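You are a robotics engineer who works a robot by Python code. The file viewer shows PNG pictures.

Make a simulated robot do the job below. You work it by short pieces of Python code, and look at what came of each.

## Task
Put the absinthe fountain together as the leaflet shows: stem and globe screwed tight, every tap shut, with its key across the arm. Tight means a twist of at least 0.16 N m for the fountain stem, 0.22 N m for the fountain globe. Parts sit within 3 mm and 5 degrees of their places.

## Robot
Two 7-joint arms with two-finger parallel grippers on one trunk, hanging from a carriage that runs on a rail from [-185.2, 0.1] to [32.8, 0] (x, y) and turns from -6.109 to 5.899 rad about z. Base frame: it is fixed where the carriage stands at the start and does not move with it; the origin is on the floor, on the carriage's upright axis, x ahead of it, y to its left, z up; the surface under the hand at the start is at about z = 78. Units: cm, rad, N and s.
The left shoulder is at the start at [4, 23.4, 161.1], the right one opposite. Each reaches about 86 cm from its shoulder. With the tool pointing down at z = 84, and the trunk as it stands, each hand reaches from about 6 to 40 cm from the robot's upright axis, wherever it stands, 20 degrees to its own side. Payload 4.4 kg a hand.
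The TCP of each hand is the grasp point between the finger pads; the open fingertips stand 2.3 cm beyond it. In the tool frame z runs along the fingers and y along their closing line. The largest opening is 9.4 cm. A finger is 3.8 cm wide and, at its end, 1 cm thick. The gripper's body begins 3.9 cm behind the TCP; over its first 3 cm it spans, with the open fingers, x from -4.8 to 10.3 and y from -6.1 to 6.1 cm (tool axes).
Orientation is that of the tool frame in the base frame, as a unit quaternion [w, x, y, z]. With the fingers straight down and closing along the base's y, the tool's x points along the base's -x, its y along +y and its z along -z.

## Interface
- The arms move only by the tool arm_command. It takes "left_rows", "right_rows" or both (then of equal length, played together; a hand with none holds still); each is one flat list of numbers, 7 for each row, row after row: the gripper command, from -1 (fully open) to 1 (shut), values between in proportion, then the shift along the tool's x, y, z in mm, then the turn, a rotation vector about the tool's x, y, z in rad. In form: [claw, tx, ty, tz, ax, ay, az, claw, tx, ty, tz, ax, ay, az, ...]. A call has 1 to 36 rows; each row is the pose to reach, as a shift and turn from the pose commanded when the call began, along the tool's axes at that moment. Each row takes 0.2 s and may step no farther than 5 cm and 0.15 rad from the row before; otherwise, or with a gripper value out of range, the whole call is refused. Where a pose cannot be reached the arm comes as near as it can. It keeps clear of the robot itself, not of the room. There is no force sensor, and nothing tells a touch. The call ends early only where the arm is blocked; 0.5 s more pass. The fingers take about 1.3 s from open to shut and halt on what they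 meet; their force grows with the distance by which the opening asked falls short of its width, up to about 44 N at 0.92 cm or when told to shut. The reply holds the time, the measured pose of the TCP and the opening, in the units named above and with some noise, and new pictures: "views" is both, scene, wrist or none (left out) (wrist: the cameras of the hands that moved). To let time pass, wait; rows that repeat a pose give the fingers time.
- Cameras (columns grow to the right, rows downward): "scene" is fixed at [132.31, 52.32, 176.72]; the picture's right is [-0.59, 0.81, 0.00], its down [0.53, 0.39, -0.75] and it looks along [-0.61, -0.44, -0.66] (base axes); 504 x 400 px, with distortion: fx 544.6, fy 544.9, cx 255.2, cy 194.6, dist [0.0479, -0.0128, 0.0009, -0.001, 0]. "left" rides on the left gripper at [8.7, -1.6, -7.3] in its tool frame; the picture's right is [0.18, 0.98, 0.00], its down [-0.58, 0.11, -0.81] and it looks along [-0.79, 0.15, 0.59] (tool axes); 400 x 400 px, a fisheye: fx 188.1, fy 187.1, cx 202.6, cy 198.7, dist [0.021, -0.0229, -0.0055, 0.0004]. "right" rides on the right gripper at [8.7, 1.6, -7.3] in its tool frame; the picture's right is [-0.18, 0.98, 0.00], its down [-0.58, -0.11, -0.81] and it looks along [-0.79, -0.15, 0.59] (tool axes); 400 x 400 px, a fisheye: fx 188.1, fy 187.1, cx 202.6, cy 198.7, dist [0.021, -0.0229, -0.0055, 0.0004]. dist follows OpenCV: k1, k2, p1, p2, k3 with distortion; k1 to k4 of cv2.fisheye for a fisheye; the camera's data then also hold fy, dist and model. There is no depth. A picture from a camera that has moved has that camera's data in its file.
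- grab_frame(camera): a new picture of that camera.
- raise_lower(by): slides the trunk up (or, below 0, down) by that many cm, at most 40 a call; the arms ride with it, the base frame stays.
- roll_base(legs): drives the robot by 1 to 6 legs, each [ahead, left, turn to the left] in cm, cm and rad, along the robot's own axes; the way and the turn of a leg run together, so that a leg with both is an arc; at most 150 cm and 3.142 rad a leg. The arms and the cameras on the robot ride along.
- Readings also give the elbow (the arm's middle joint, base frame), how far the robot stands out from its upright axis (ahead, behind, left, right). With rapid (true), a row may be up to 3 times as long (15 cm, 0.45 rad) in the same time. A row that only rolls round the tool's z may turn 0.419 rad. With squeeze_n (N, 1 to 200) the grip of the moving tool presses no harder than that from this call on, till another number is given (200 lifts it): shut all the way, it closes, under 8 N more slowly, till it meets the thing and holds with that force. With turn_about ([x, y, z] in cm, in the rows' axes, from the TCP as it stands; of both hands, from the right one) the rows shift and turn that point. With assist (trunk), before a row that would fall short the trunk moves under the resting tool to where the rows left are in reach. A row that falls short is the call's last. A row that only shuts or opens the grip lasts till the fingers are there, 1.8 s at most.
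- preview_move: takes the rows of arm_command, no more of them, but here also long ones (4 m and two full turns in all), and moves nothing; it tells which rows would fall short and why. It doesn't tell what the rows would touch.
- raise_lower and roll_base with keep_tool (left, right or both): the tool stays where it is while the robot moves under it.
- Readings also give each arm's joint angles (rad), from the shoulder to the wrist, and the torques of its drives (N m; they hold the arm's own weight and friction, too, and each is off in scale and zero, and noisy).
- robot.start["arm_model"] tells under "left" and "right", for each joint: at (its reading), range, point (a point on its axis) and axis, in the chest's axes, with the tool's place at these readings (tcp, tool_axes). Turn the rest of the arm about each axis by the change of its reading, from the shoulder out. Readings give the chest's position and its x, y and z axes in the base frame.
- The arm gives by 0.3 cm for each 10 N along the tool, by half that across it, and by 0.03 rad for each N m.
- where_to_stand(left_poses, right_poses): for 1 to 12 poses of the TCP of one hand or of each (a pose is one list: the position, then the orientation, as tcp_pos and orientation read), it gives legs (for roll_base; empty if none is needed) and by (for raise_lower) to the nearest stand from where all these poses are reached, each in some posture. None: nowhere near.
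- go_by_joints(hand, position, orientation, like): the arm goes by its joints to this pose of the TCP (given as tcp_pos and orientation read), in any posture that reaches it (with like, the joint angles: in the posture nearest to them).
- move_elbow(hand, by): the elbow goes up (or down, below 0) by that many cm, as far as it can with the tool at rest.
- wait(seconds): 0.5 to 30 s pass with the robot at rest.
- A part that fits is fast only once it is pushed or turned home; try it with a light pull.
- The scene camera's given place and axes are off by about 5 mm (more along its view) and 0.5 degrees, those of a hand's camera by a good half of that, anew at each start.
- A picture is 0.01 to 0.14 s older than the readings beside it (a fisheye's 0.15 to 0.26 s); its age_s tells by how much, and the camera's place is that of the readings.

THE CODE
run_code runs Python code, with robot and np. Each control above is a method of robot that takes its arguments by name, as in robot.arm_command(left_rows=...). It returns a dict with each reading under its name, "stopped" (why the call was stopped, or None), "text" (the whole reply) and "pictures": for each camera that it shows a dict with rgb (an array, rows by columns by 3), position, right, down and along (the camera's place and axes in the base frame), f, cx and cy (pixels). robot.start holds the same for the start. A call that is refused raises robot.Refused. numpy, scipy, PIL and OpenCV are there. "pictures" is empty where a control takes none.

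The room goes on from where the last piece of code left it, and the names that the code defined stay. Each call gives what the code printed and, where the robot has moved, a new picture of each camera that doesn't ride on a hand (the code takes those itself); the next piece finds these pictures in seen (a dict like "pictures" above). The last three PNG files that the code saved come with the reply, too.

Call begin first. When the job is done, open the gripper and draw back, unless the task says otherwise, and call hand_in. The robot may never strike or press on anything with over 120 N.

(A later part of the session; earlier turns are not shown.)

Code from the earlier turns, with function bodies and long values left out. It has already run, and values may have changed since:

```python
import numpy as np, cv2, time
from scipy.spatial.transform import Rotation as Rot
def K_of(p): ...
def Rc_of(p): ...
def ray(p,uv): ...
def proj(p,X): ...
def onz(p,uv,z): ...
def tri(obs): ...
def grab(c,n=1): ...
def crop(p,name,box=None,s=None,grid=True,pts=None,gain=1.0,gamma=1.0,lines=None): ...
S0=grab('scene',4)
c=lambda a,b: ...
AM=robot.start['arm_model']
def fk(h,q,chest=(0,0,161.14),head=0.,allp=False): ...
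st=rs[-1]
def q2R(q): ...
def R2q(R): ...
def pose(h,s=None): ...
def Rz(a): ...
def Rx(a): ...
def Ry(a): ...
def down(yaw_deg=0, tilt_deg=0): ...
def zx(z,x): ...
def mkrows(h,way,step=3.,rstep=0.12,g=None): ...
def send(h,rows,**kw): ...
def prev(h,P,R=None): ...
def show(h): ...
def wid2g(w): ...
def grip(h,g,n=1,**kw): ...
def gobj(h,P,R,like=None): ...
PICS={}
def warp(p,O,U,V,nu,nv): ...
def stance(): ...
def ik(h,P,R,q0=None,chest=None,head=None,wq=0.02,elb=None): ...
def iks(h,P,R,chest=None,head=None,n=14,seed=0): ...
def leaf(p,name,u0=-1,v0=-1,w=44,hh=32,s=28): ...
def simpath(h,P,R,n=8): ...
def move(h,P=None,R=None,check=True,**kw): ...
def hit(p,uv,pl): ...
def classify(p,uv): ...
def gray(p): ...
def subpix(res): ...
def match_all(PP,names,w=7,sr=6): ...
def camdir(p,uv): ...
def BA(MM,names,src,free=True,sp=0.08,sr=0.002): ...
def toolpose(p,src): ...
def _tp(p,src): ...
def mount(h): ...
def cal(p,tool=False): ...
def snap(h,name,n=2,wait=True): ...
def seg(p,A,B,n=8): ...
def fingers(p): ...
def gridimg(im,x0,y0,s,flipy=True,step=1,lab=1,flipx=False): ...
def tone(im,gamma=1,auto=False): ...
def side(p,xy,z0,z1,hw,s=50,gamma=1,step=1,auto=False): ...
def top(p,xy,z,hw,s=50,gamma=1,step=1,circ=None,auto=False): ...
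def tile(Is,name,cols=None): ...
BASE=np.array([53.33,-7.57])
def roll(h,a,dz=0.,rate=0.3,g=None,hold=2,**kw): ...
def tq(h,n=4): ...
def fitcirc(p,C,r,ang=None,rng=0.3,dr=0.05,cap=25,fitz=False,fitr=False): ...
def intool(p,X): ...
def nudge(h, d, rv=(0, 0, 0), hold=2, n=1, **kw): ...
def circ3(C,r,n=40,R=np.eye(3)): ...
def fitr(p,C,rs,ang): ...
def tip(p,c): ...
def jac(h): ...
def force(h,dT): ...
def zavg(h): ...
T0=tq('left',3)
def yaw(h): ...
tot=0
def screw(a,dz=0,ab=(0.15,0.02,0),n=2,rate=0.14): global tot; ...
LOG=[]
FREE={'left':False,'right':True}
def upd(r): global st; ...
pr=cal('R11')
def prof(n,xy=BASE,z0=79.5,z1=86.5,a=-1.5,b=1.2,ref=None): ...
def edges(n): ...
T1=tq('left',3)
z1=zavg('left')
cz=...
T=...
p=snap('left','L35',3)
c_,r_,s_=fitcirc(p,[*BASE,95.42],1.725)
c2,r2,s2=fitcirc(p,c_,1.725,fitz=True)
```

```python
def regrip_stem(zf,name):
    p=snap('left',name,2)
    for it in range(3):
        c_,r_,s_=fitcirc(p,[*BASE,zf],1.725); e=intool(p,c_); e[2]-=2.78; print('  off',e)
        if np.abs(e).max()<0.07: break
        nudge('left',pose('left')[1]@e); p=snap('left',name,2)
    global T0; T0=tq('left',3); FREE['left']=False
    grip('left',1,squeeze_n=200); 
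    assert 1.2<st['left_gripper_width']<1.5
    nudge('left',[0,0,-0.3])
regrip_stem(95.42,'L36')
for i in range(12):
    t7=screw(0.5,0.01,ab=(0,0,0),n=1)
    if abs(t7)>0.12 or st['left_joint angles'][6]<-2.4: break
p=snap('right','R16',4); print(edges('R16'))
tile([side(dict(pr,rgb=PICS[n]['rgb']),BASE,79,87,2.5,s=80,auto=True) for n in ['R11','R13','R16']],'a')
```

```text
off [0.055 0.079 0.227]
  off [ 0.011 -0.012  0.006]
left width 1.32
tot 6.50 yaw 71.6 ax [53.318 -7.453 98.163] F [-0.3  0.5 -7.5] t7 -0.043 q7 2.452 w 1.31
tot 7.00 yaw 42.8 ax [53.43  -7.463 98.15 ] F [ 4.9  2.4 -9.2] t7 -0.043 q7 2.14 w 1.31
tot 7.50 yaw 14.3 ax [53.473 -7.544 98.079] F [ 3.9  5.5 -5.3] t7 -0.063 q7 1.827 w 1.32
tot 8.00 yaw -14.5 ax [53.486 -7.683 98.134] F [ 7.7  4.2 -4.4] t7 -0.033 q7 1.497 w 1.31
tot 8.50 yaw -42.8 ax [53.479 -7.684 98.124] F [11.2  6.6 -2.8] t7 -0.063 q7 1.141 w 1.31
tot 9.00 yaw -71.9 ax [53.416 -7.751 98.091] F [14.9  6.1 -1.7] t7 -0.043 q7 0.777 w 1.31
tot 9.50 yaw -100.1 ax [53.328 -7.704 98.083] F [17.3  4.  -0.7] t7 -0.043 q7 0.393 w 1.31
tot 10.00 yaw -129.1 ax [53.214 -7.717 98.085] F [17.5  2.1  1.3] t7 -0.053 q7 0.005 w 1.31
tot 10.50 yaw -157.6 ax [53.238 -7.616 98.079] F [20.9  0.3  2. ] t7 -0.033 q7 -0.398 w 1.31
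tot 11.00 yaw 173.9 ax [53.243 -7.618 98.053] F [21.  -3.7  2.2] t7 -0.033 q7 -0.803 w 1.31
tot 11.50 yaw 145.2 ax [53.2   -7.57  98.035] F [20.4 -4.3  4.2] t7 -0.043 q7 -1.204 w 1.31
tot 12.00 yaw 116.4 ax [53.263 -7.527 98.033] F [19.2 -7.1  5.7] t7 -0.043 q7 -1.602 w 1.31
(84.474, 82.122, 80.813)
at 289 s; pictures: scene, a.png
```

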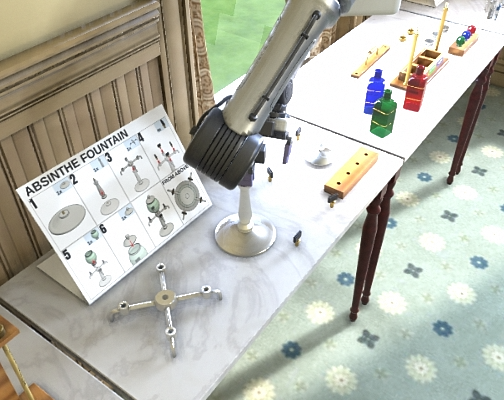

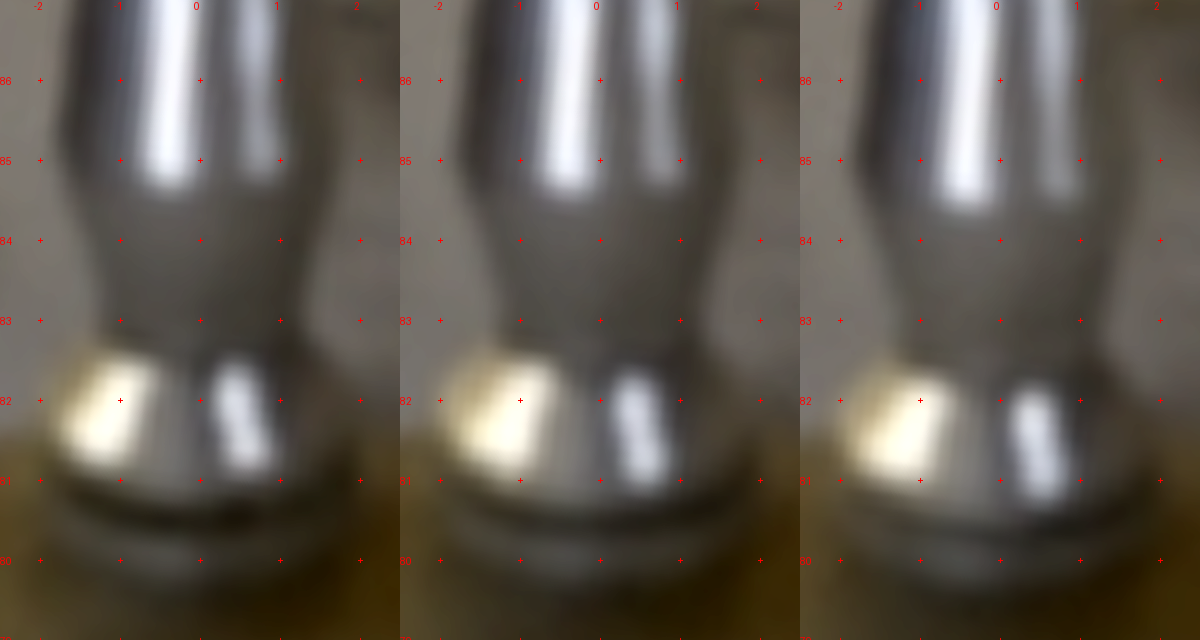

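```python
def unwind(a=6.0):
    nudge('left',[0,0,0.25]); grip('left',wid2g(5)); FREE['left']=True
    nudge('left',[0,0,0.3]); roll('left',-a/2,rate=0.3); tq('left',1); roll('left',-a/2,rate=0.3); tq('left',1)
def regrip_stem(zf,name,sq=20):
    p=snap('left',name,2)
    for it in range(3):
        c_,r_,s_=fitcirc(p,[*BASE,zf],1.725); e=intool(p,c_); e[2]-=2.78; print('  off',e)
        if np.abs(e).max()<0.07: break
        nudge('left',pose('left')[1]@e); p=snap('left',name,2)
    global T0; T0=tq('left',3); T0[6]=-0.02; FREE['left']=False
    grip('left',1,squeeze_n=sq); upd(robot.wait(seconds=1))
    assert 1.2<st['left_gripper_width']<1.5
    nudge('left',[0,0,-0.3])
unwind(); regrip_stem(95.28,'L37')
for i in range(24):
    t7=screw(0.25,0.005,ab=(0,0,0),n=1)
    if abs(t7)>0.12 or st['left_joint angles'][6]<-2.4: break
p=snap('right','R17',4); print(edges('R17'))
tile([side(dict(pr,rgb=PICS[n]['rgb']),BASE,79,87,2.5,s=80,auto=True) for n in ['R13','R16','R17']],'a')
```

```text
left width 5.04
  off [ 0.103 -0.117  0.172]
  off [-0.123  0.105  0.103]
  off [ 0.046  0.032 -0.119]
left width 1.36
tot 12.25 yaw 86.2 ax [53.348 -7.584 98.112] F [ -0.5  -1.2 -10.8] t7 -0.040 q7 2.583 w 1.36
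tot 12.50 yaw 71.8 ax [53.342 -7.576 98.084] F [ 0.  -2.3 -8.3] t7 0.000 q7 2.423 w 1.36
tot 12.75 yaw 57.2 ax [53.425 -7.536 98.114] F [  1.4   0.6 -10. ] t7 -0.030 q7 2.278 w 1.35
tot 13.00 yaw 42.8 ax [53.418 -7.559 98.122] F [ 3.   1.6 -7. ] t7 -0.020 q7 2.129 w 1.35
tot 13.25 yaw 28.7 ax [53.444 -7.588 98.125] F [ 4.6  1.4 -9.5] t7 -0.020 q7 1.967 w 1.35
tot 13.50 yaw 14.5 ax [53.453 -7.641 98.12 ] F [ 5.   3.  -8.9] t7 -0.040 q7 1.815 w 1.35
tot 13.75 yaw -0.1 ax [53.429 -7.634 98.091] F [ 6.6  6.  -7.4] t7 -0.040 q7 1.648 w 1.35
tot 14.00 yaw -14.4 ax [53.43  -7.64  98.069] F [ 8.6  2.9 -8.2] t7 -0.020 q7 1.487 w 1.35
tot 14.25 yaw -28.5 ax [53.437 -7.644 98.078] F [ 9.   2.7 -7. ] t7 -0.020 q7 1.312 w 1.35
tot 14.50 yaw -42.8 ax [53.416 -7.646 98.068] F [11.9  4.2 -4.2] t7 -0.040 q7 1.133 w 1.35
tot 14.75 yaw -57.2 ax [53.416 -7.673 98.054] F [12.9  4.7 -3.1] t7 -0.020 q7 0.948 w 1.35
tot 15.00 yaw -71.6 ax [53.387 -7.67  97.999] F [13.9  3.6 -5.1] t7 -0.020 q7 0.771 w 1.35
tot 15.25 yaw -85.8 ax [53.352 -7.674 97.995] F [14.7  3.4 -1.9] t7 -0.020 q7 0.583 w 1.35
tot 15.50 yaw -100.1 ax [53.378 -7.68  97.983] F [16.7  2.8 -3.2] t7 -0.040 q7 0.387 w 1.35
tot 15.75 yaw -114.6 ax [53.328 -7.723 98.044] F [17.3  2.3 -2.7] t7 0.000 q7 0.188 w 1.35
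tot 16.00 yaw -129.1 ax [53.312 -7.695 98.015] F [16.3  1.1  0.2] t7 0.010 q7 -0.012 w 1.35
tot 16.25 yaw -143.0 ax [53.336 -7.639 97.997] F [18.3  1.4  0.4] t7 0.000 q7 -0.211 w 1.35
tot 16.50 yaw -157.6 ax [53.266 -7.629 98.013] F [19.2 -0.8  0.9] t7 0.030 q7 -0.401 w 1.35
tot 16.75 yaw -171.9 ax [53.29  -7.595 97.954] F [19.8 -2.1  1.7] t7 -0.030 q7 -0.606 w 1.35
tot 17.00 yaw 173.8 ax [53.252 -7.576 97.956] F [20.2 -1.9  3.4] t7 -0.020 q7 -0.81 w 1.35
tot 17.25 yaw 159.5 ax [53.268 -7.594 97.968] F [18.9 -4.3  3. ] t7 -0.040 q7 -1.011 w 1.35
tot 17.50 yaw 145.2 ax [53.22  -7.511 97.903] F [18.8 -5.5  1. ] t7 -0.020 q7 -1.21 w 1.35
tot 17.75 yaw 131.1 ax [53.264 -7.481 97.889] F [18.8 -5.7  4.8] t7 -0.010 q7 -1.405 w 1.35
tot 18.00 yaw 116.4 ax [53.317 -7.481 97.889] F [19.  -6.7  4.4] t7 -0.020 q7 -1.604 w 1.35
(84.316, 81.98, 80.746)
at 342 s; pictures: scene, a.png
```

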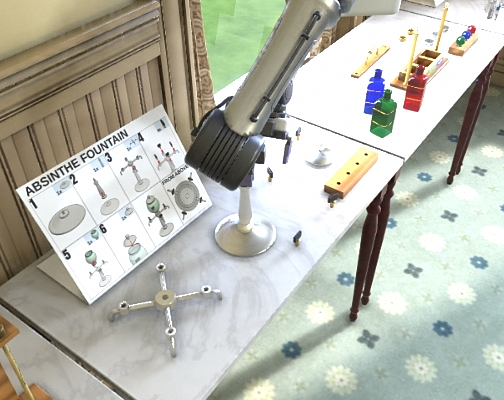

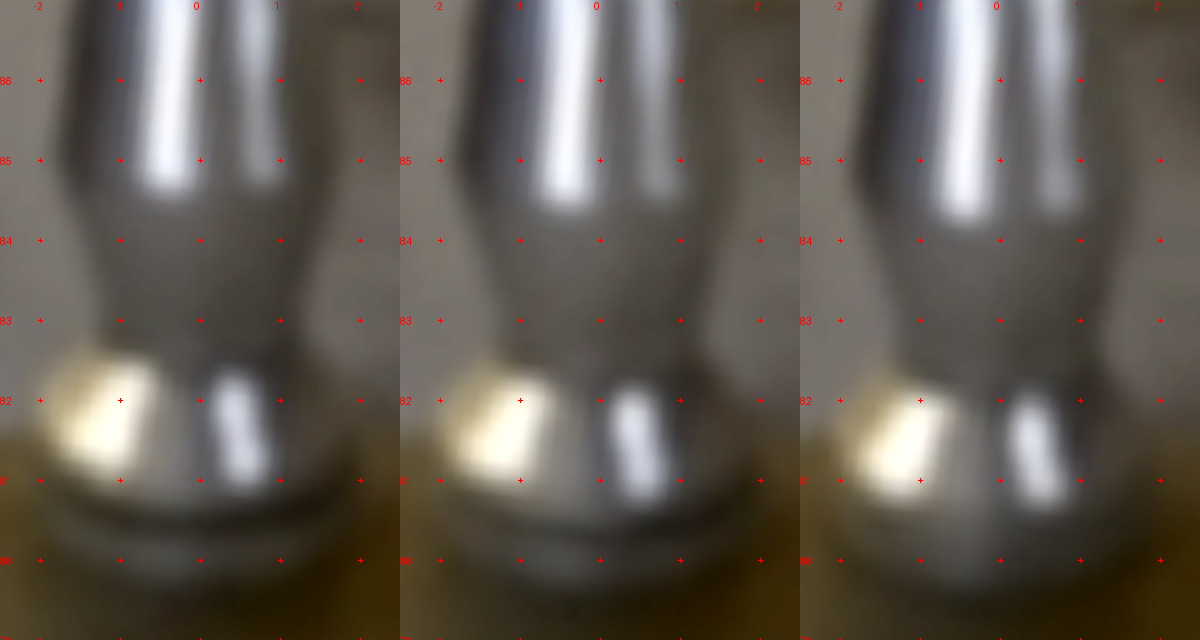

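```python
unwind(); regrip_stem(95.13,'L38')
for i in range(28):
    t7=screw(0.2,0.004,ab=(0,0,0),n=1)
    if abs(t7)>0.09 or st['left_joint angles'][6]<-2.4: break
p=snap('right','R18',4); print(edges('R18'),tq('left',6)[6])
tile([side(dict(pr,rgb=PICS[n]['rgb']),BASE,79,87,2.5,s=80,auto=True) for n in ['R16','R17','R18']],'a')
```

```text
left width 5.02
  off [-0.08   0.049  0.256]
  off [-0.025 -0.116 -0.026]
  off [0.034 0.061 0.01 ]
left width 1.38
tot 18.20 yaw 88.7 ax [53.424 -7.424 97.836] F [ 0.9 -3.  -6.5] t7 -0.040 q7 2.618 w 1.38
tot 18.40 yaw 77.5 ax [53.414 -7.331 97.813] F [ 0.5 -0.3 -5.8] t7 -0.040 q7 2.506 w 1.38
tot 18.60 yaw 66.1 ax [53.469 -7.378 97.773] F [ 1.3  1.3 -4.6] t7 -0.030 q7 2.379 w 1.35
tot 18.80 yaw 54.8 ax [53.523 -7.445 97.773] F [ 2.8  2.9 -4.4] t7 -0.090 q7 2.267 w 1.35
tot 19.00 yaw 43.2 ax [53.443 -7.51  97.752] F [ 4.1  3.5 -4.4] t7 -0.050 q7 2.135 w 1.38
tot 19.20 yaw 31.8 ax [53.475 -7.491 97.727] F [ 4.8  5.9 -0.7] t7 -0.040 q7 2.019 w 1.37
tot 19.40 yaw 20.5 ax [53.486 -7.488 97.703] F [ 7.5  6.6 -3.2] t7 -0.140 q7 1.89 w 1.37
(84.31, 81.985, 80.757) -0.15166666666666667
at 373 s; pictures: scene, a.png
```

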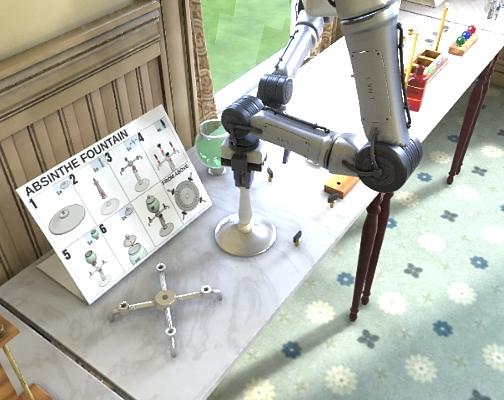

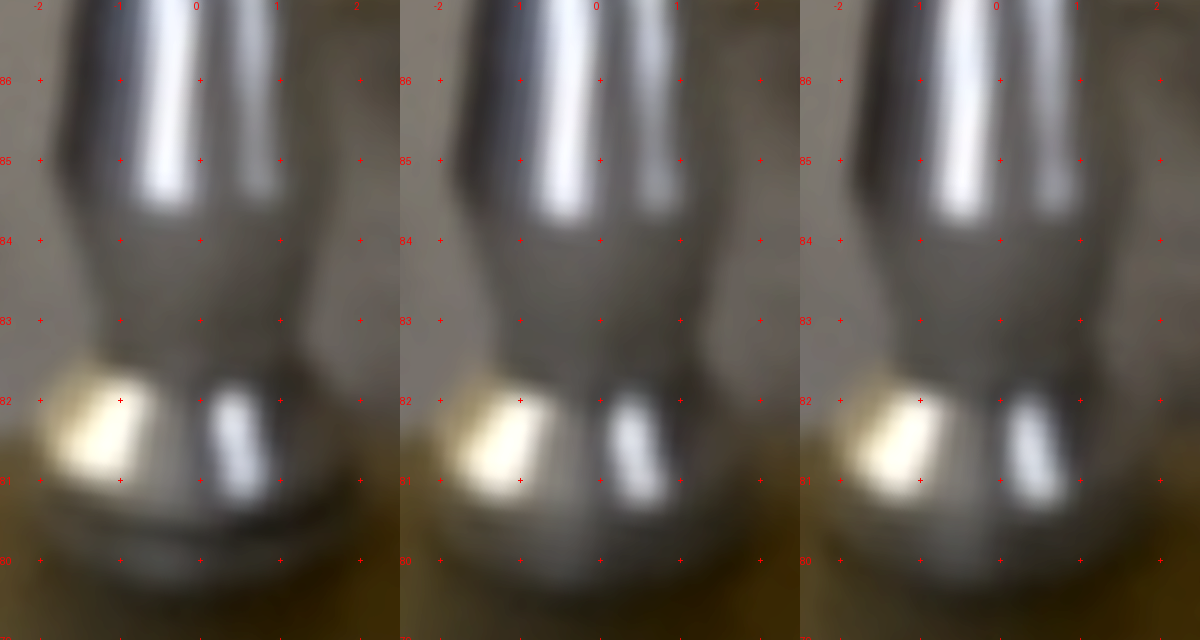

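```python
for i in range(6):
    t7=screw(0.05,0.0,ab=(0,0,0),n=4)
    if abs(t7)>0.27: break
```

```text
tot 19.45 yaw 17.9 ax [53.444 -7.523 97.728] F [ 5.9  7.3 -3.1] t7 -0.190 q7 1.859 w 1.37
tot 19.50 yaw 14.5 ax [53.471 -7.512 97.696] F [ 5.6  7.3 -2.7] t7 -0.138 q7 1.82 w 1.38
tot 19.55 yaw 11.6 ax [53.441 -7.526 97.71 ] F [ 7.5  5.5 -3.1] t7 -0.095 q7 1.785 w 1.38
tot 19.60 yaw 8.7 ax [53.445 -7.522 97.702] F [ 8.2  6.7 -2.8] t7 -0.092 q7 1.765 w 1.37
tot 19.65 yaw 5.7 ax [53.435 -7.506 97.722] F [ 8.9  7.2 -0.1] t7 -0.082 q7 1.73 w 1.36
tot 19.70 yaw 3.2 ax [53.452 -7.54  97.753] F [ 8.   5.8 -0.4] t7 -0.062 q7 1.698 w 1.37
at 389 s; pictures: scene
```

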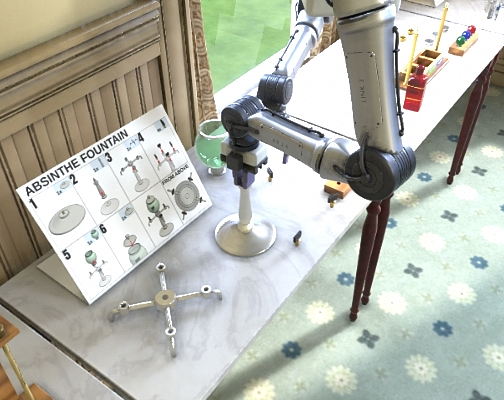

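```python
def links(h,q):
    m=AM[h]; R=np.eye(3); t=np.zeros(3); out=[]
    for i in range(7):
        a=np.array(m['axis'][i]); a=a/np.linalg.norm(a); p=np.array(m['point'][i])
        pw=R@p+t; aw=R@a
        Ri=Rot.from_rotvec(a*(q[i]-m['at'][i])).as_matrix(); t=t+R@(p-Ri@p); R=R@Ri
        out.append((pw/100,aw,R.copy()))
    return out
def regress(h,q):
    L=links(h,q); Y=np.zeros((7,28)); g=np.array([0,0,9.81])
    for j in range(7):
        pj,aj,_=L[j]
        for i in range(j,7):
            pi,_,Ri=L[i]
            Y[j,4*i]=aj@np.cross(pi-pj,g)
            for k in range(3): Y[j,4*i+1+k]=aj@np.cross(Ri[:,k],g)
    return np.c_[Y,np.eye(7)]
GM={}
WJ=np.array([1/.5,1/.5,1/.4,1/.3,1/.04,1/.04,1/.02])
EXTRA={'left':[([0.433,0.237,-0.895,1.491,0.478,-1.597,0.829],[14.77,-1.852,3.241,6.378,0.099,0.048,-0.015]),([0.38,0.314,-0.867,1.784,0.499,-1.78,0.915],[13.68,-0.39,3.29,6.49,0.11,0.09,0.0]),([-0.269,0.237,-0.892,2.091,-0.068,-1.738,0.555],[0.31,-2.27,-1.54,7.22,0.14,0.09,0.0]),([-0.806,0.023,-0.726,2.142,-0.497,-1.489,1.274],[-8.165,-3.645,-4.877,6.215,0.09,0.05,-0.027]),([-0.923,-0.122,-0.6,2.145,-0.55,-1.384,2.086],[-9.057,-4.175,-5.137,6.003,0.098,0.06,-0.03]),([-0.798,0.037,-0.737,2.145,-0.483,-1.494,1.684],[-8.36,-3.712,-4.742,6.335,0.103,0.057,-0.003]),([0.766,-0.337,-1.066,0.311,1.265,-0.771,-1.292],[18.92,-8.45,0.87,6.29,0.41,0.23,0.14])],'right':[]}
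def fitgrav(h):
    D=[(l[h+'_joint angles'],l[h+'_joint torques']) for l in LOG if l['free'][h]]+EXTRA[h]*3
    seen_={}
    for q,t in D: seen_.setdefault(tuple(np.round(q,1)),[]).append((q,t))
    D=[(np.mean([a for a,b in v],0),np.mean([b for a,b in v],0)) for v in seen_.values()]
    A=np.vstack([regress(h,q)*WJ[:,None] for q,t in D]); b=np.concatenate([t*WJ for q,t in D])
    reg=np.r_[np.tile([0.3,3,3,3],7),WJ*0.5]
    x=np.linalg.lstsq(np.vstack([A,np.diag(reg)]),np.r_[b,np.zeros(35)],rcond=None)[0]; GM[h]=x
    print(len(D),'resid',((A@x-b).reshape(-1,7)/WJ).std(0),'offs',x[28:])
def wrench(h,T=None): 
    T=np.array(st[h+'_joint torques']) if T is None else T
    return force(h,T-regress(h,st[h+'_joint angles'])@GM[h])
fitgrav('left')
T=tq('left',4); print(wrench('left',T),T-regress('left',st['left_joint angles'])@GM['left'])
keep=st
for l in LOG[-70::3]:
    st=dict(keep); st.update(l); print(l['time'],l['free']['left'],round(yaw('left')),np.round(wrench('left'),2),l['left_tcp_pos'])
st=keep
```

```text
15 resid [0.159 0.158 0.12  0.213 0.02  0.037 0.039] offs [-0.407 -0.418 -0.92   0.137 -0.012 -0.015 -0.014]
[-2.137  2.74  -1.602 -0.059 -0.106 -0.054] [-2.234  0.169 -0.875 -0.834  0.255 -0.365 -0.056]
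347.4 True -72 [-0.43 -1.19 -0.73  0.23 -0.05 -0.05] [53.37, -7.47, 98.17]
350.8 True 100 [ 0.15 -0.6  -0.3   0.07  0.08 -0.04] [53.33, -7.48, 98.17]
352.5 True 100 [-0.47  0.01  0.31 -0.02 -0.01 -0.  ] [53.19, -7.48, 97.91]
354.2 True 100 [-0.33 -0.31  0.13  0.04 -0.02  0.02] [53.39, -7.46, 97.8]
357.9 False 100 [-0.41  0.11 -0.28 -0.05  0.02  0.01] [53.39, -7.46, 97.8]
360.4 False 89 [ 0.46 -3.7  -6.54  0.    0.18 -0.05] [53.43, -7.47, 97.79]
362.3 False 77 [-1.62 -1.43 -5.66 -0.08  0.01 -0.05] [53.42, -7.33, 97.8]
364.6 False 55 [-1.44  0.55 -5.05 -0.05 -0.03 -0.18] [53.51, -7.45, 97.77]
366.5 False 43 [-1.47  1.3  -4.71 -0.09 -0.09 -0.05] [53.38, -7.5, 97.7]
368.8 False 21 [-0.93  2.63 -4.04  0.17 -0.07 -0.2 ] [53.41, -7.53, 97.68]
370.3 False 21 [-0.77  3.8  -3.97 -0.1  -0.04 -0.14] [53.41, -7.53, 97.68]
371.9 False 21 [-1.37  3.38 -3.83 -0.   -0.13 -0.13] [53.41, -7.53, 97.68]
373.5 False 18 [-2.22  4.76 -4.25 -0.13 -0.   -0.21] [53.4, -7.53, 97.68]
375.0 False 18 [-2.69  4.43 -4.36 -0.05 -0.12 -0.18] [53.4, -7.53, 97.68]
376.7 False 15 [-2.99  4.48 -4.26 -0.14 -0.02 -0.15] [53.39, -7.54, 97.68]
378.2 False 14 [-2.86  4.47 -3.31 -0.12 -0.02 -0.13] [53.39, -7.54, 97.68]
379.9 False 12 [-1.48  2.76 -4.52 -0.13 -0.09 -0.11] [53.37, -7.55, 97.68]
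381.6 False 9 [-0.95  3.84 -4.87 -0.14  0.01 -0.16] [53.38, -7.55, 97.68]
383.1 False 9 [-1.13  3.6  -4.39 -0.07 -0.08 -0.08] [53.38, -7.55, 97.68]
384.8 False 6 [-0.71  4.12 -1.65 -0.04 -0.05 -0.1 ] [53.4, -7.55, 97.68]
386.4 False 6 [-0.87  4.23 -1.84 -0.05 -0.13 -0.04] [53.4, -7.55, 97.68]
388.0 False 3 [-1.81  2.77 -2.29 -0.06 -0.07 -0.05] [53.41, -7.53, 97.76]
389.6 False 3 [-2.05  2.77 -1.63 -0.08 -0.1  -0.06] [53.41, -7.53, 97.76]
391.1 False 3 [-1.96  2.86 -1.94 -0.07 -0.06 -0.06] [53.41, -7.53, 97.76]
at 391 s; pictures: scene
```

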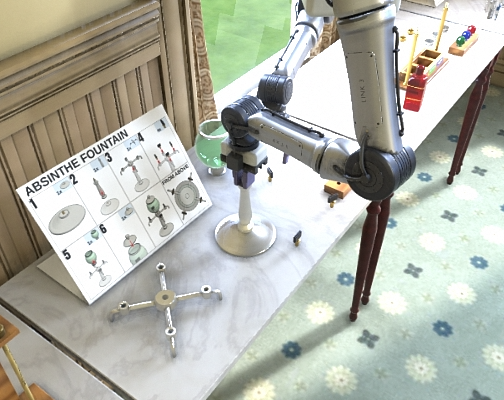

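```python
def screw(a,dz=0,ab=(0,0,0),n=3,rate=0.14,h='left'):
    global tot
    r=roll(h,a,dz,rate=rate,turn_about=list(ab)); tot+=a; t0=st[h+'_joint torques'][6]+0.02
    T=tq(h,n); F=wrench(h,T); P,R=pose(h)
    print('tot %.2f yaw %.1f'%(tot,yaw(h)),'ax',zavg(h)+R@np.array(ab),'F',np.round(F[:3],1),'t7 %.3f (first %.2f)'%(T[6]+0.02,t0),'q7',st[h+'_joint angles'][6],'w',st[h+'_gripper_width'])
    return T[6]+0.02
grip('left',1,squeeze_n=200)
nudge('left',[0.03,-0.04,-0.6],n=3); print(wrench('left',tq('left',3)),zavg('left'))
for i in range(8):
    t7=screw(0.04,n=4)
    if abs(t7)>0.28: break
```

```text
left width 1.36
[  1.831  -0.807 -21.177  -0.181  -0.025  -0.019] [53.475 -7.516 97.755]
tot 19.74 yaw 1.0 ax [53.426 -7.561 97.753] F [  0.6  -1.9 -21. ] t7 -0.200 (first -0.24) q7 1.67 w 1.32
tot 19.78 yaw -1.0 ax [53.466 -7.518 97.74 ] F [ -0.6  -0.5 -20.5] t7 -0.205 (first -0.28) q7 1.646 w 1.32
tot 19.82 yaw -3.7 ax [53.458 -7.534 97.746] F [  1.5  -0.3 -18.1] t7 -0.243 (first -0.32) q7 1.616 w 1.32
tot 19.86 yaw -5.7 ax [53.469 -7.538 97.75 ] F [  1.8  -0.7 -18.2] t7 -0.260 (first -0.29) q7 1.59 w 1.32
tot 19.90 yaw -8.3 ax [53.417 -7.525 97.733] F [  0.2   1.2 -17.8] t7 -0.272 (first -0.35) q7 1.562 w 1.32
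tot 19.94 yaw -10.3 ax [53.438 -7.548 97.744] F [ -1.    0.3 -18. ] t7 -0.217 (first -0.30) q7 1.536 w 1.32
tot 19.98 yaw -12.7 ax [53.44  -7.543 97.748] F [  2.1  -0.5 -17.7] t7 -0.235 (first -0.41) q7 1.506 w 1.35
tot 20.02 yaw -14.9 ax [53.41  -7.544 97.741] F [  0.8   1.2 -17.6] t7 -0.185 (first -0.27) q7 1.48 w 1.35
at 416 s; pictures: scene
```

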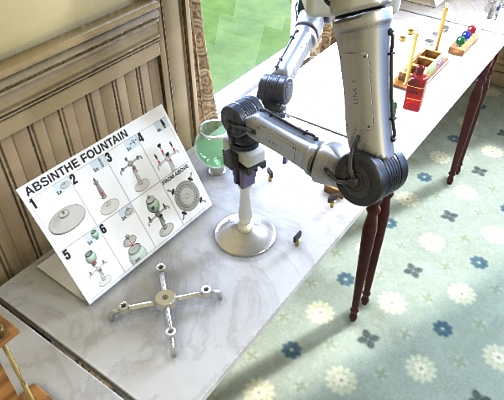

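```python
nudge('left',[0,0,0.55],n=2); print(wrench('left',tq('left',2)))
grip('left',wid2g(6)); FREE['left']=True
nudge('left',[0,0,3],n=3)
obs=[]
for i,y in enumerate([-15,-105,-195]):
    move('left',[*BASE,101.5],down(y,0),fix=False,quiet=True); p=snap('left',f'L4{i}',3)
    c_,r_,s_=fitcirc(p,[*BASE,95.05],1.725); print(y,c_,s_); obs.append((p,proj(p,c_)))
print(tri(obs))
p=snap('right','R19',4); print(edges('R19'))
tile([side(p,BASE,79,94,4,s=60,auto=True),crop(PICS['L42'],None,(130,40,270,200),s=5)],'a')
```

```text
[-1.689  2.499 -1.535  0.007 -0.083 -0.13 ]
left width 5.97
-15 [53.412 -7.485 95.05 ] 1.3446894884109497
-105 [53.371 -7.696 95.05 ] 1.2147128582000732
-195 [53.287 -7.63  95.05 ] 1.4780073165893555
(array([53.362, -7.574, 95.172]), [array([-1.1,  0.3]), array([-0.2, -0.4]), array([-0.7,  0.1])])
(84.32, 81.982, 80.748)
at 430 s; pictures: scene, a.png
```

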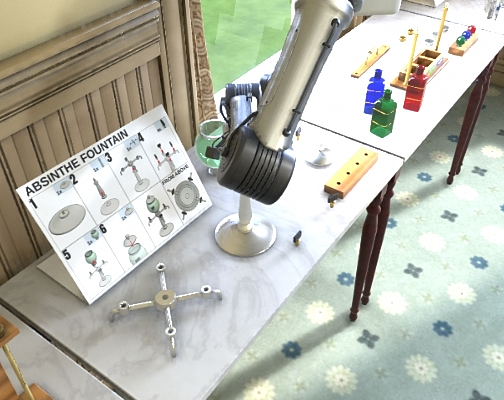

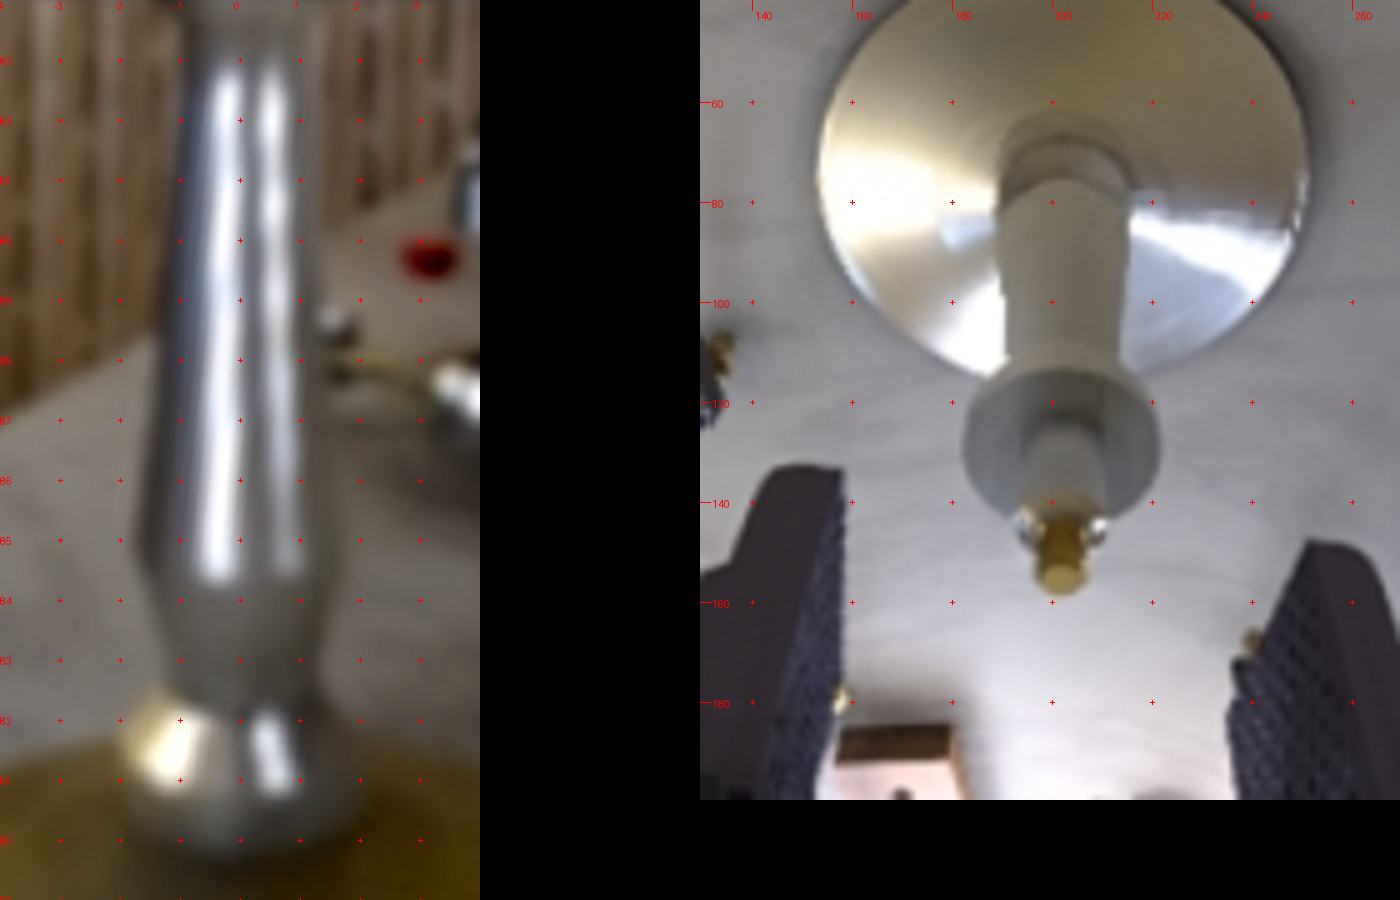

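```python
AX=np.array([53.36,-7.58])
move('left',[58,-5,106],down(-120,0),fix=False,quiet=True)
move('left',[76,-6,102],down(-90,0),fix=False)
move('right',[34,-14,106.],down(20,30),fix=False)
upd(robot.raise_lower(by=-5))
for n,P,R in [('L50',[82,-8,90],down(-90,0)),('L51',[82,-8,90],down(0,0)),('L52',[82,-8,90],down(-180,0))]:
    move('left',P,R,fix=False); snap('left',n,3); tq('left',1)
tile([top(cal(n),[82,-9],81,14,s=20,step=2) for n in ['L50','L51','L52']],'a',2)
tile([crop(PICS[n],None,(120,40,280,200),s=3) for n in ['L50','L51','L52']],'b')
```

```text
left P [ 75.98  -6.38 101.9 ] z [-0.001  0.007 -1.   ] x [0.    1.    0.007] w 5.97 q [0.358, 1.004, -1.072, 1.92, 0.813, -1.25, 0.194] elb [79.57, 23.75, 130.54] t7 0.02
   err 0.39 0.007 out [39.6, 9.8, 61.6, 45.8]
right P [ 33.94 -13.92 105.95] z [ 0.473  0.173 -0.864] x [-0.812 -0.294 -0.504] w 9.39 q [-0.304, 0.602, -0.993, 2.342, 0.117, -1.155, -0.136] elb [-5.49, -23.73, 119.85] t7 -0.11
   err 0.11 0.005 out [39.6, 11.1, 61.6, 50.4]
left P [81.93 -7.8  90.09] z [-0.001  0.001 -1.   ] x [-0.006  1.     0.001] w 5.97 q [0.401, 0.885, -1.082, 1.552, 0.869, -1.1, -0.023] elb [78.79, 20.09, 123.07] t7 0.04
   err 0.23 0.006 out [44.7, 10.9, 58.7, 50.5]
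left P [81.93 -8.15 89.86] z [-0.    -0.006 -1.   ] x [-1.     0.002 -0.   ] w 5.97 q [0.204, 0.77, -0.735, 1.543, 0.749, -1.234, 1.395] elb [74.48, 20.95, 118.58] t7 -0.06
   err 0.22 0.006 out [44.7, 10.9, 56.3, 50.5]
left P [81.96 -7.99 90.09] z [ 0.     0.002 -1.   ] x [ 1.    -0.002 -0.   ] w 5.97 q [0.588, 0.92, -1.368, 1.546, 0.944, -0.991, -1.503] elb [81.07, 18.51, 125.62] t7 -0.02
   err 0.1 0.003 out [45.7, 10.9, 58.9, 50.5]
at 452 s; pictures: scene, a.png, b.png
```

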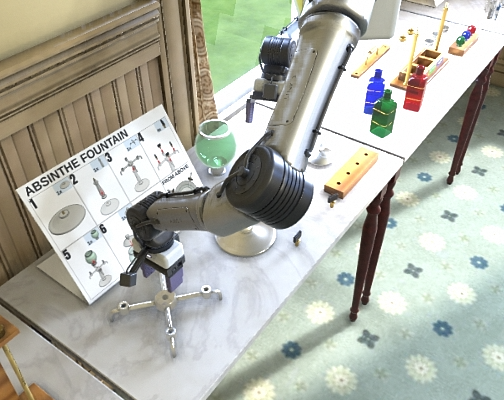

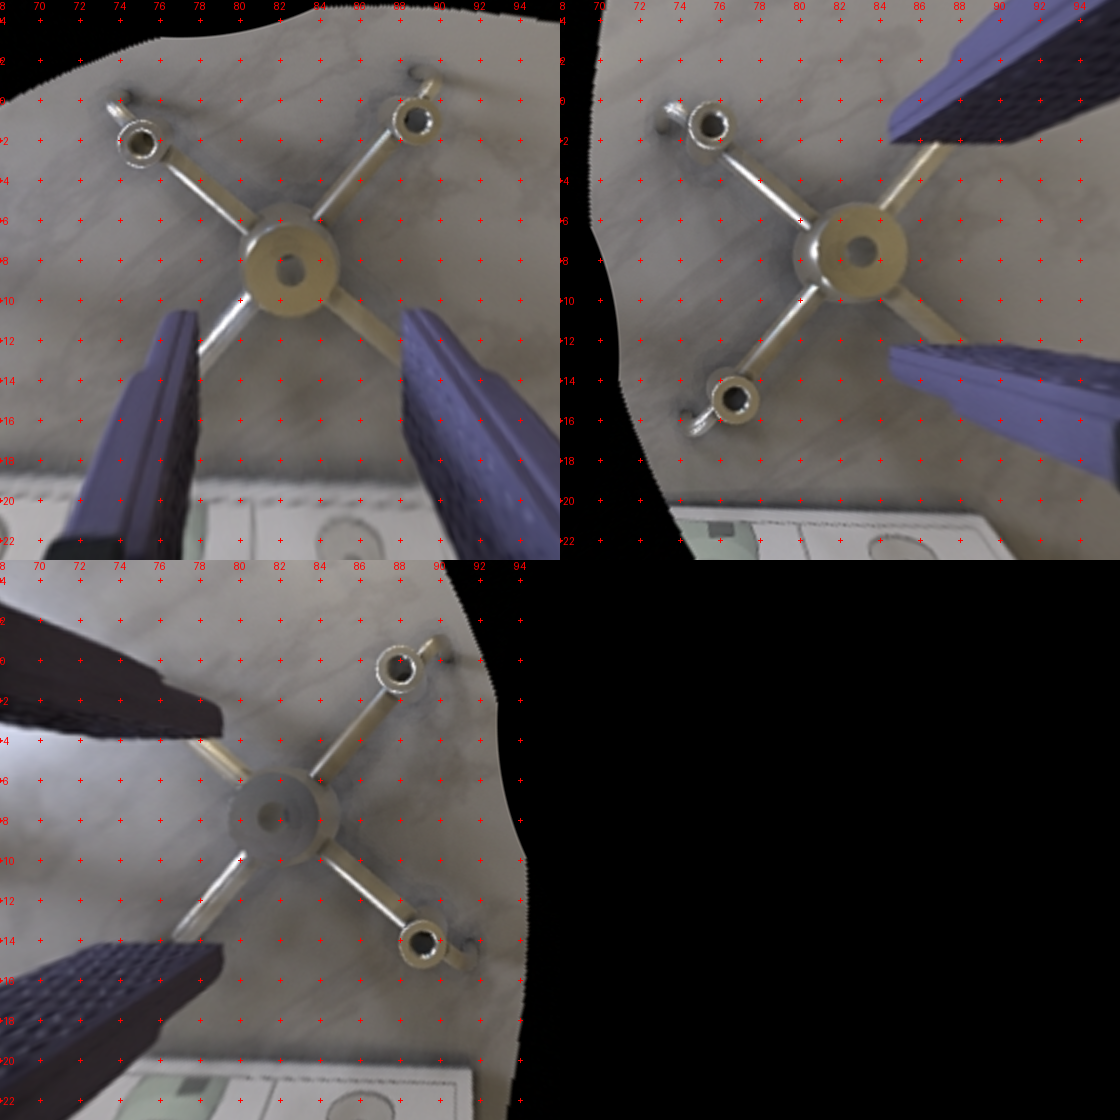

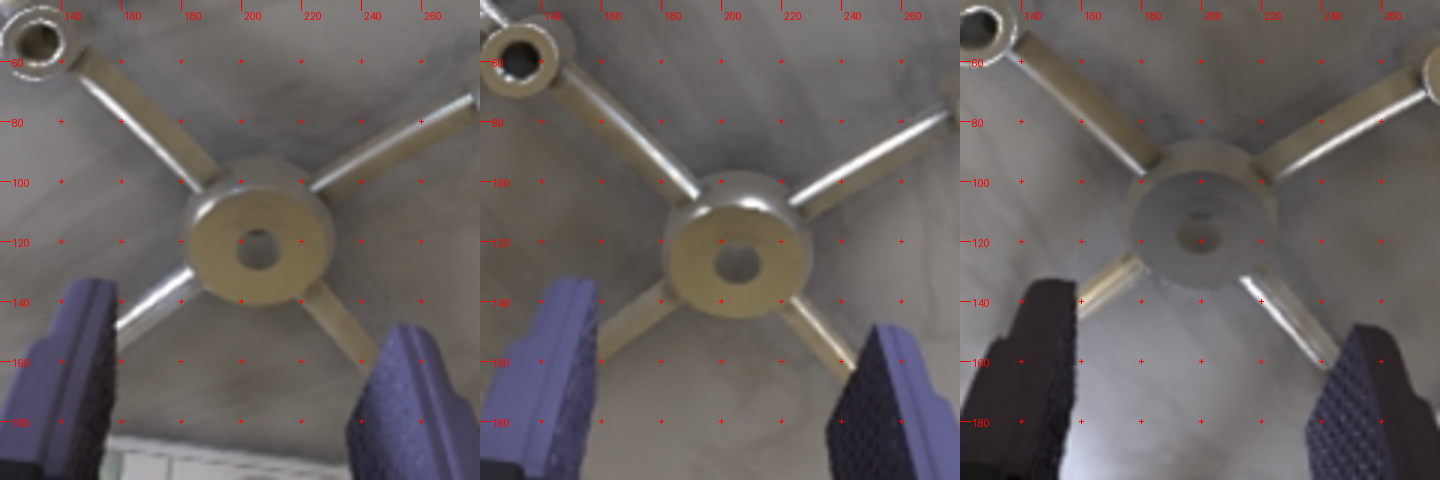

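```python
Xh,e=tri([(cal('L50'),(205.4,122.8)),(cal('L51'),(205.1,127.2)),(cal('L52'),(199.6,117.2))]); print('hub hole',Xh,e)
def fitcirc_multi(names,C,r,**kw):
    obs=[]
    for n in names:
        p=cal(n); c_,r_,s_=fitcirc(p,C,r,**kw); obs.append((p,proj(p,c_))); print('   ',n,c_,round(r_,3),round(s_,2))
    return tri(obs)
print(fitcirc_multi(['L50','L51','L52'],Xh,0.72,fitr=True,rng=.15))
print(fitcirc_multi(['L50','L51','L52'],Xh,2.15,fitr=True,rng=.15))
tile([top(cal(n),Xh[:2],Xh[2],3.2,s=70,circ=[0.72,2.15]) for n in ['L50','L51','L52']],'a')
move('left',[82,0,92],down(-90,20),fix=False)
move('left',[82,1,87],down(-90,40),fix=False); p=snap('left','L53',3); tq('left',1)
tile([side(p,Xh[:2],75,85,13,s=50)],'b')
```

```text
hub hole [82.316 -7.77  82.185] [array([-0.1, -0.4]), array([-0.3,  0.3]), array([0.1, 0.1])]
    L50 [82.353 -7.834 82.185] 0.717 1.1
    L51 [82.391 -7.7   82.185] 0.71 1.12
    L52 [82.306 -7.753 82.185] 0.728 0.76
(array([82.342, -7.741, 82.292]), [array([ 0.1, -0.3]), array([-0.3,  0.1]), array([-0.1,  0.2])])
    L50 [82.367 -7.9   82.185] 2.124 1.02
    L51 [82.39  -7.72  82.185] 2.105 1.05
    L52 [82.322 -7.778 82.185] 2.103 0.73
(array([82.35 , -7.774, 82.302]), [array([ 0.1, -0.5]), array([-0.5,  0.2]), array([-0. ,  0.3])])
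left P [81.93 -0.16 92.02] z [-0.003 -0.343 -0.94 ] x [-0.002  0.94  -0.343] w 5.97 q [0.141, 1.155, -1.009, 1.723, 0.902, -0.55, -0.049] elb [78.9, 29.32, 129.09] t7 -0.05
   err 0.18 0.003 out [37.5, 10.9, 64.3, 50.5]
left P [82.01  1.31 86.76] z [ 0.002 -0.643 -0.765] x [ 0.004  0.765 -0.643] w 5.97 q [0.449, 1.115, -1.639, 1.456, 1.173, 0.202, -0.208] elb [80.5, 25.61, 128.58] t7 0.04
   err 0.39 0.004 out [36.8, 10.9, 62.3, 50.5]
at 458 s; pictures: scene, a.png, b.png
```

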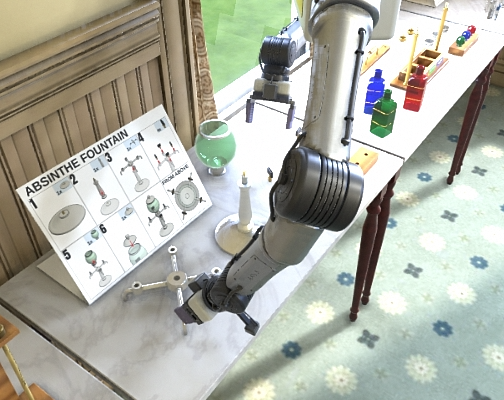

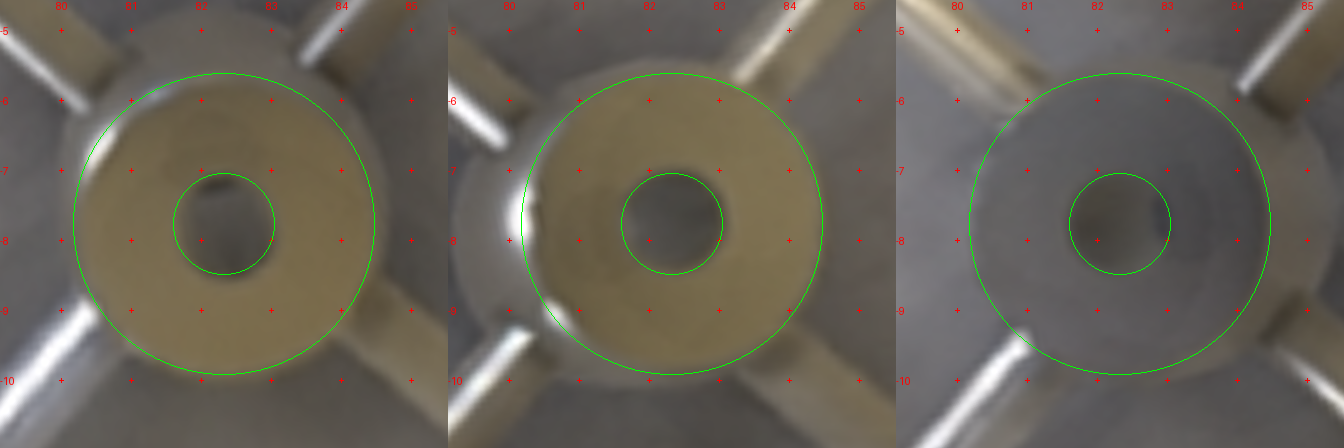

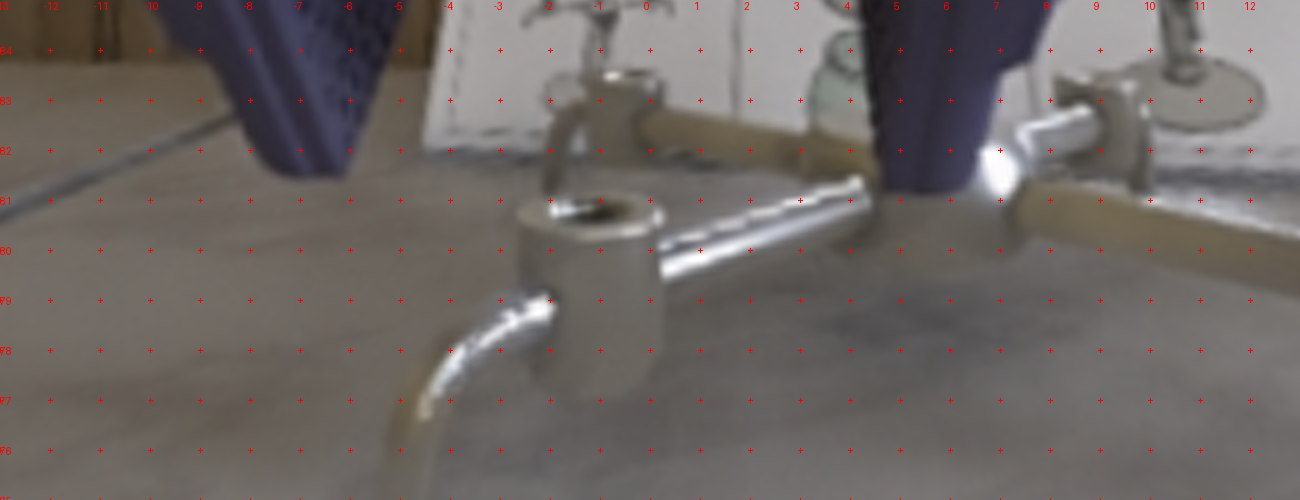

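```python
for l in LOG[-6:]: print(l['time'],l['left_tcp_pos'],l['left_joint angles'],l['left_joint torques'])
move('left',[82,2,94],down(-90,30),fix=False)
move('left',[78,4,100],down(-90,0),fix=False); p=snap('left','L54',3); tq('left',1)
S1=grab('scene',4); PICS['S1']=S1
tile([crop(S0,None,(80,100,400,380),s=2),crop(S1,None,(80,100,400,380),s=2)],'a')
tile([top(p,[70,-9],82,28,s=18,step=4)],'b')
```

```text
451.4 [81.97, -8.0, 90.1] [0.588, 0.92, -1.368, 1.546, 0.944, -0.993, -1.501] [12.68, 8.81, 5.09, 2.97, 0.05, 0.05, 0.01]
451.9 [81.97, -8.01, 90.1] [0.588, 0.92, -1.368, 1.546, 0.944, -0.993, -1.501] [12.71, 8.86, 5.12, 3.03, 0.07, 0.04, 0.0]
455.4 [81.93, -0.16, 92.02] [0.141, 1.155, -1.009, 1.723, 0.902, -0.55, -0.049] [7.61, 13.46, 4.34, 2.91, 0.14, 0.38, -0.05]
456.9 [82.01, 1.31, 86.76] [0.449, 1.115, -1.639, 1.456, 1.173, 0.202, -0.208] [8.05, 12.51, 2.64, 1.55, -0.01, 0.76, 0.04]
457.4 [82.0, 1.3, 86.76] [0.449, 1.115, -1.639, 1.457, 1.173, 0.201, -0.208] [7.17, 12.64, 2.96, 1.75, 0.08, 0.65, 0.01]
457.9 [81.98, 1.3, 86.75] [0.449, 1.115, -1.639, 1.457, 1.173, 0.201, -0.208] [7.52, 12.95, 2.85, 1.66, 0.07, 0.68, -0.01]
left P [82.17  1.79 93.94] z [ 0.003 -0.498 -0.867] x [-0.002  0.867 -0.498] w 5.97 q [-0.079, 1.22, -0.82, 1.765, 0.995, -0.333, -0.175] elb [77.53, 32.92, 130.99] t7 -0.05
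   err 0.28 0.005 out [36.3, 10.9, 65.4, 50.5]
left P [ 78.15   4.06 100.35] z [-0.001 -0.001 -1.   ] x [ 0.001  1.    -0.001] w 5.97 q [0.005, 1.274, -0.794, 2.073, 0.859, -1.098, 0.12] elb [79.07, 32.0, 133.01] t7 -0.05
   err 0.39 0.002 out [33.0, 10.9, 66.5, 50.5]
at 462 s; pictures: scene, a.png, b.png
```

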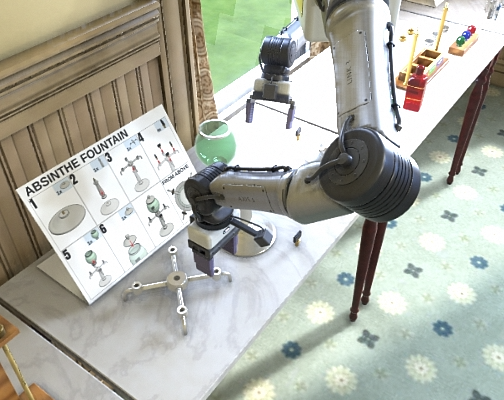

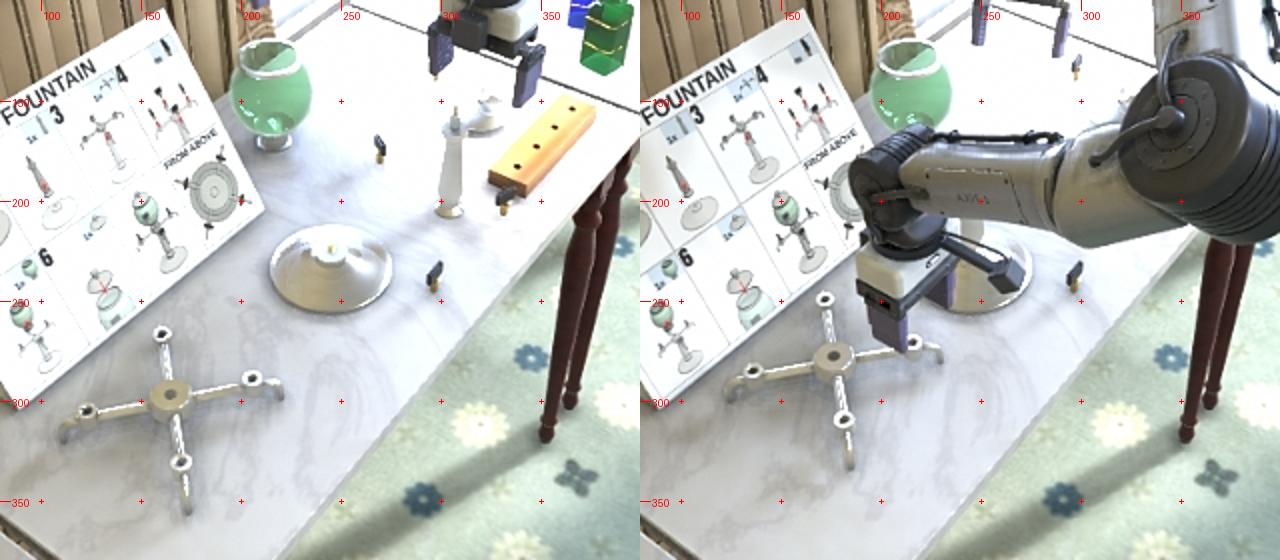

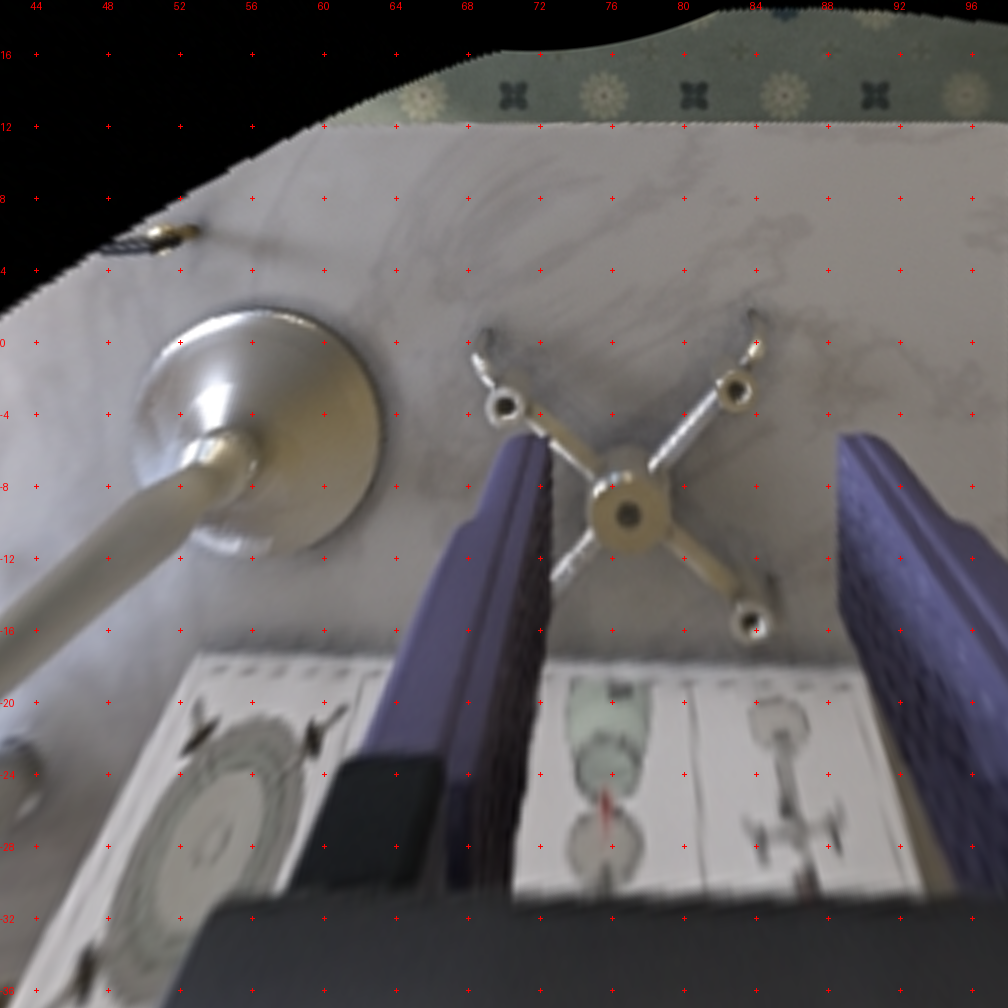

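```python
move('left',[77,-9.3,97],down(-86,0),fix=False,quiet=True)
move('left',[77,-9.3,89],down(-86,0),fix=False); p=snap('left','L55',3); tq('left',1)
ch,r_,s_=fitcirc(p,[77,-9.4,82.28],2.11,rng=.5); print(ch,s_,intool(p,ch)); print(fitcirc(p,ch,0.72,rng=.15))
SK=[]
for a in [49,139]:
    g=ch+9*np.array([np.cos(np.radians(a)),np.sin(np.radians(a)),0]); g[2]=82.2
    c_,r_,s_=fitcirc(p,g,1.1,rng=.5,fitr=True); d=c_-ch; print(c_,r_,s_,np.hypot(*d[:2]),np.degrees(np.arctan2(d[1],d[0]))); SK.append(c_)
tile([top(p,ch[:2],82.28,3,s=70,circ=[.72,2.11])]+[top(p,c_[:2],82.2,3,s=70,circ=[r_]) for c_ in SK],'a')
```

```text
left P [76.88 -9.21 88.86] z [ 0.004 -0.001 -1.   ] x [-0.065  0.998 -0.002] w 5.97 q [0.232, 0.763, -0.887, 1.611, 0.693, -1.215, 0.059] elb [74.77, 20.36, 118.53] t7 0.04
   err 0.21 0.007 out [42.4, 10.9, 56.0, 50.5]
[76.876 -9.365 82.28 ] 1.0454813241958618 [-0.134 -0.113  6.634]
(array([76.849, -9.341, 82.28 ]), 0.72, np.float64(1.4163844585418701))
[82.788 -2.54  82.2  ] 1.1214238089152055 1.2003052234649658 9.029770796112514 49.09645204223433
[70.071 -3.487 82.2  ] 1.0665946962013282 1.366858959197998 8.991864211163982 139.18178143782566
at 466 s; pictures: scene, a.png
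```

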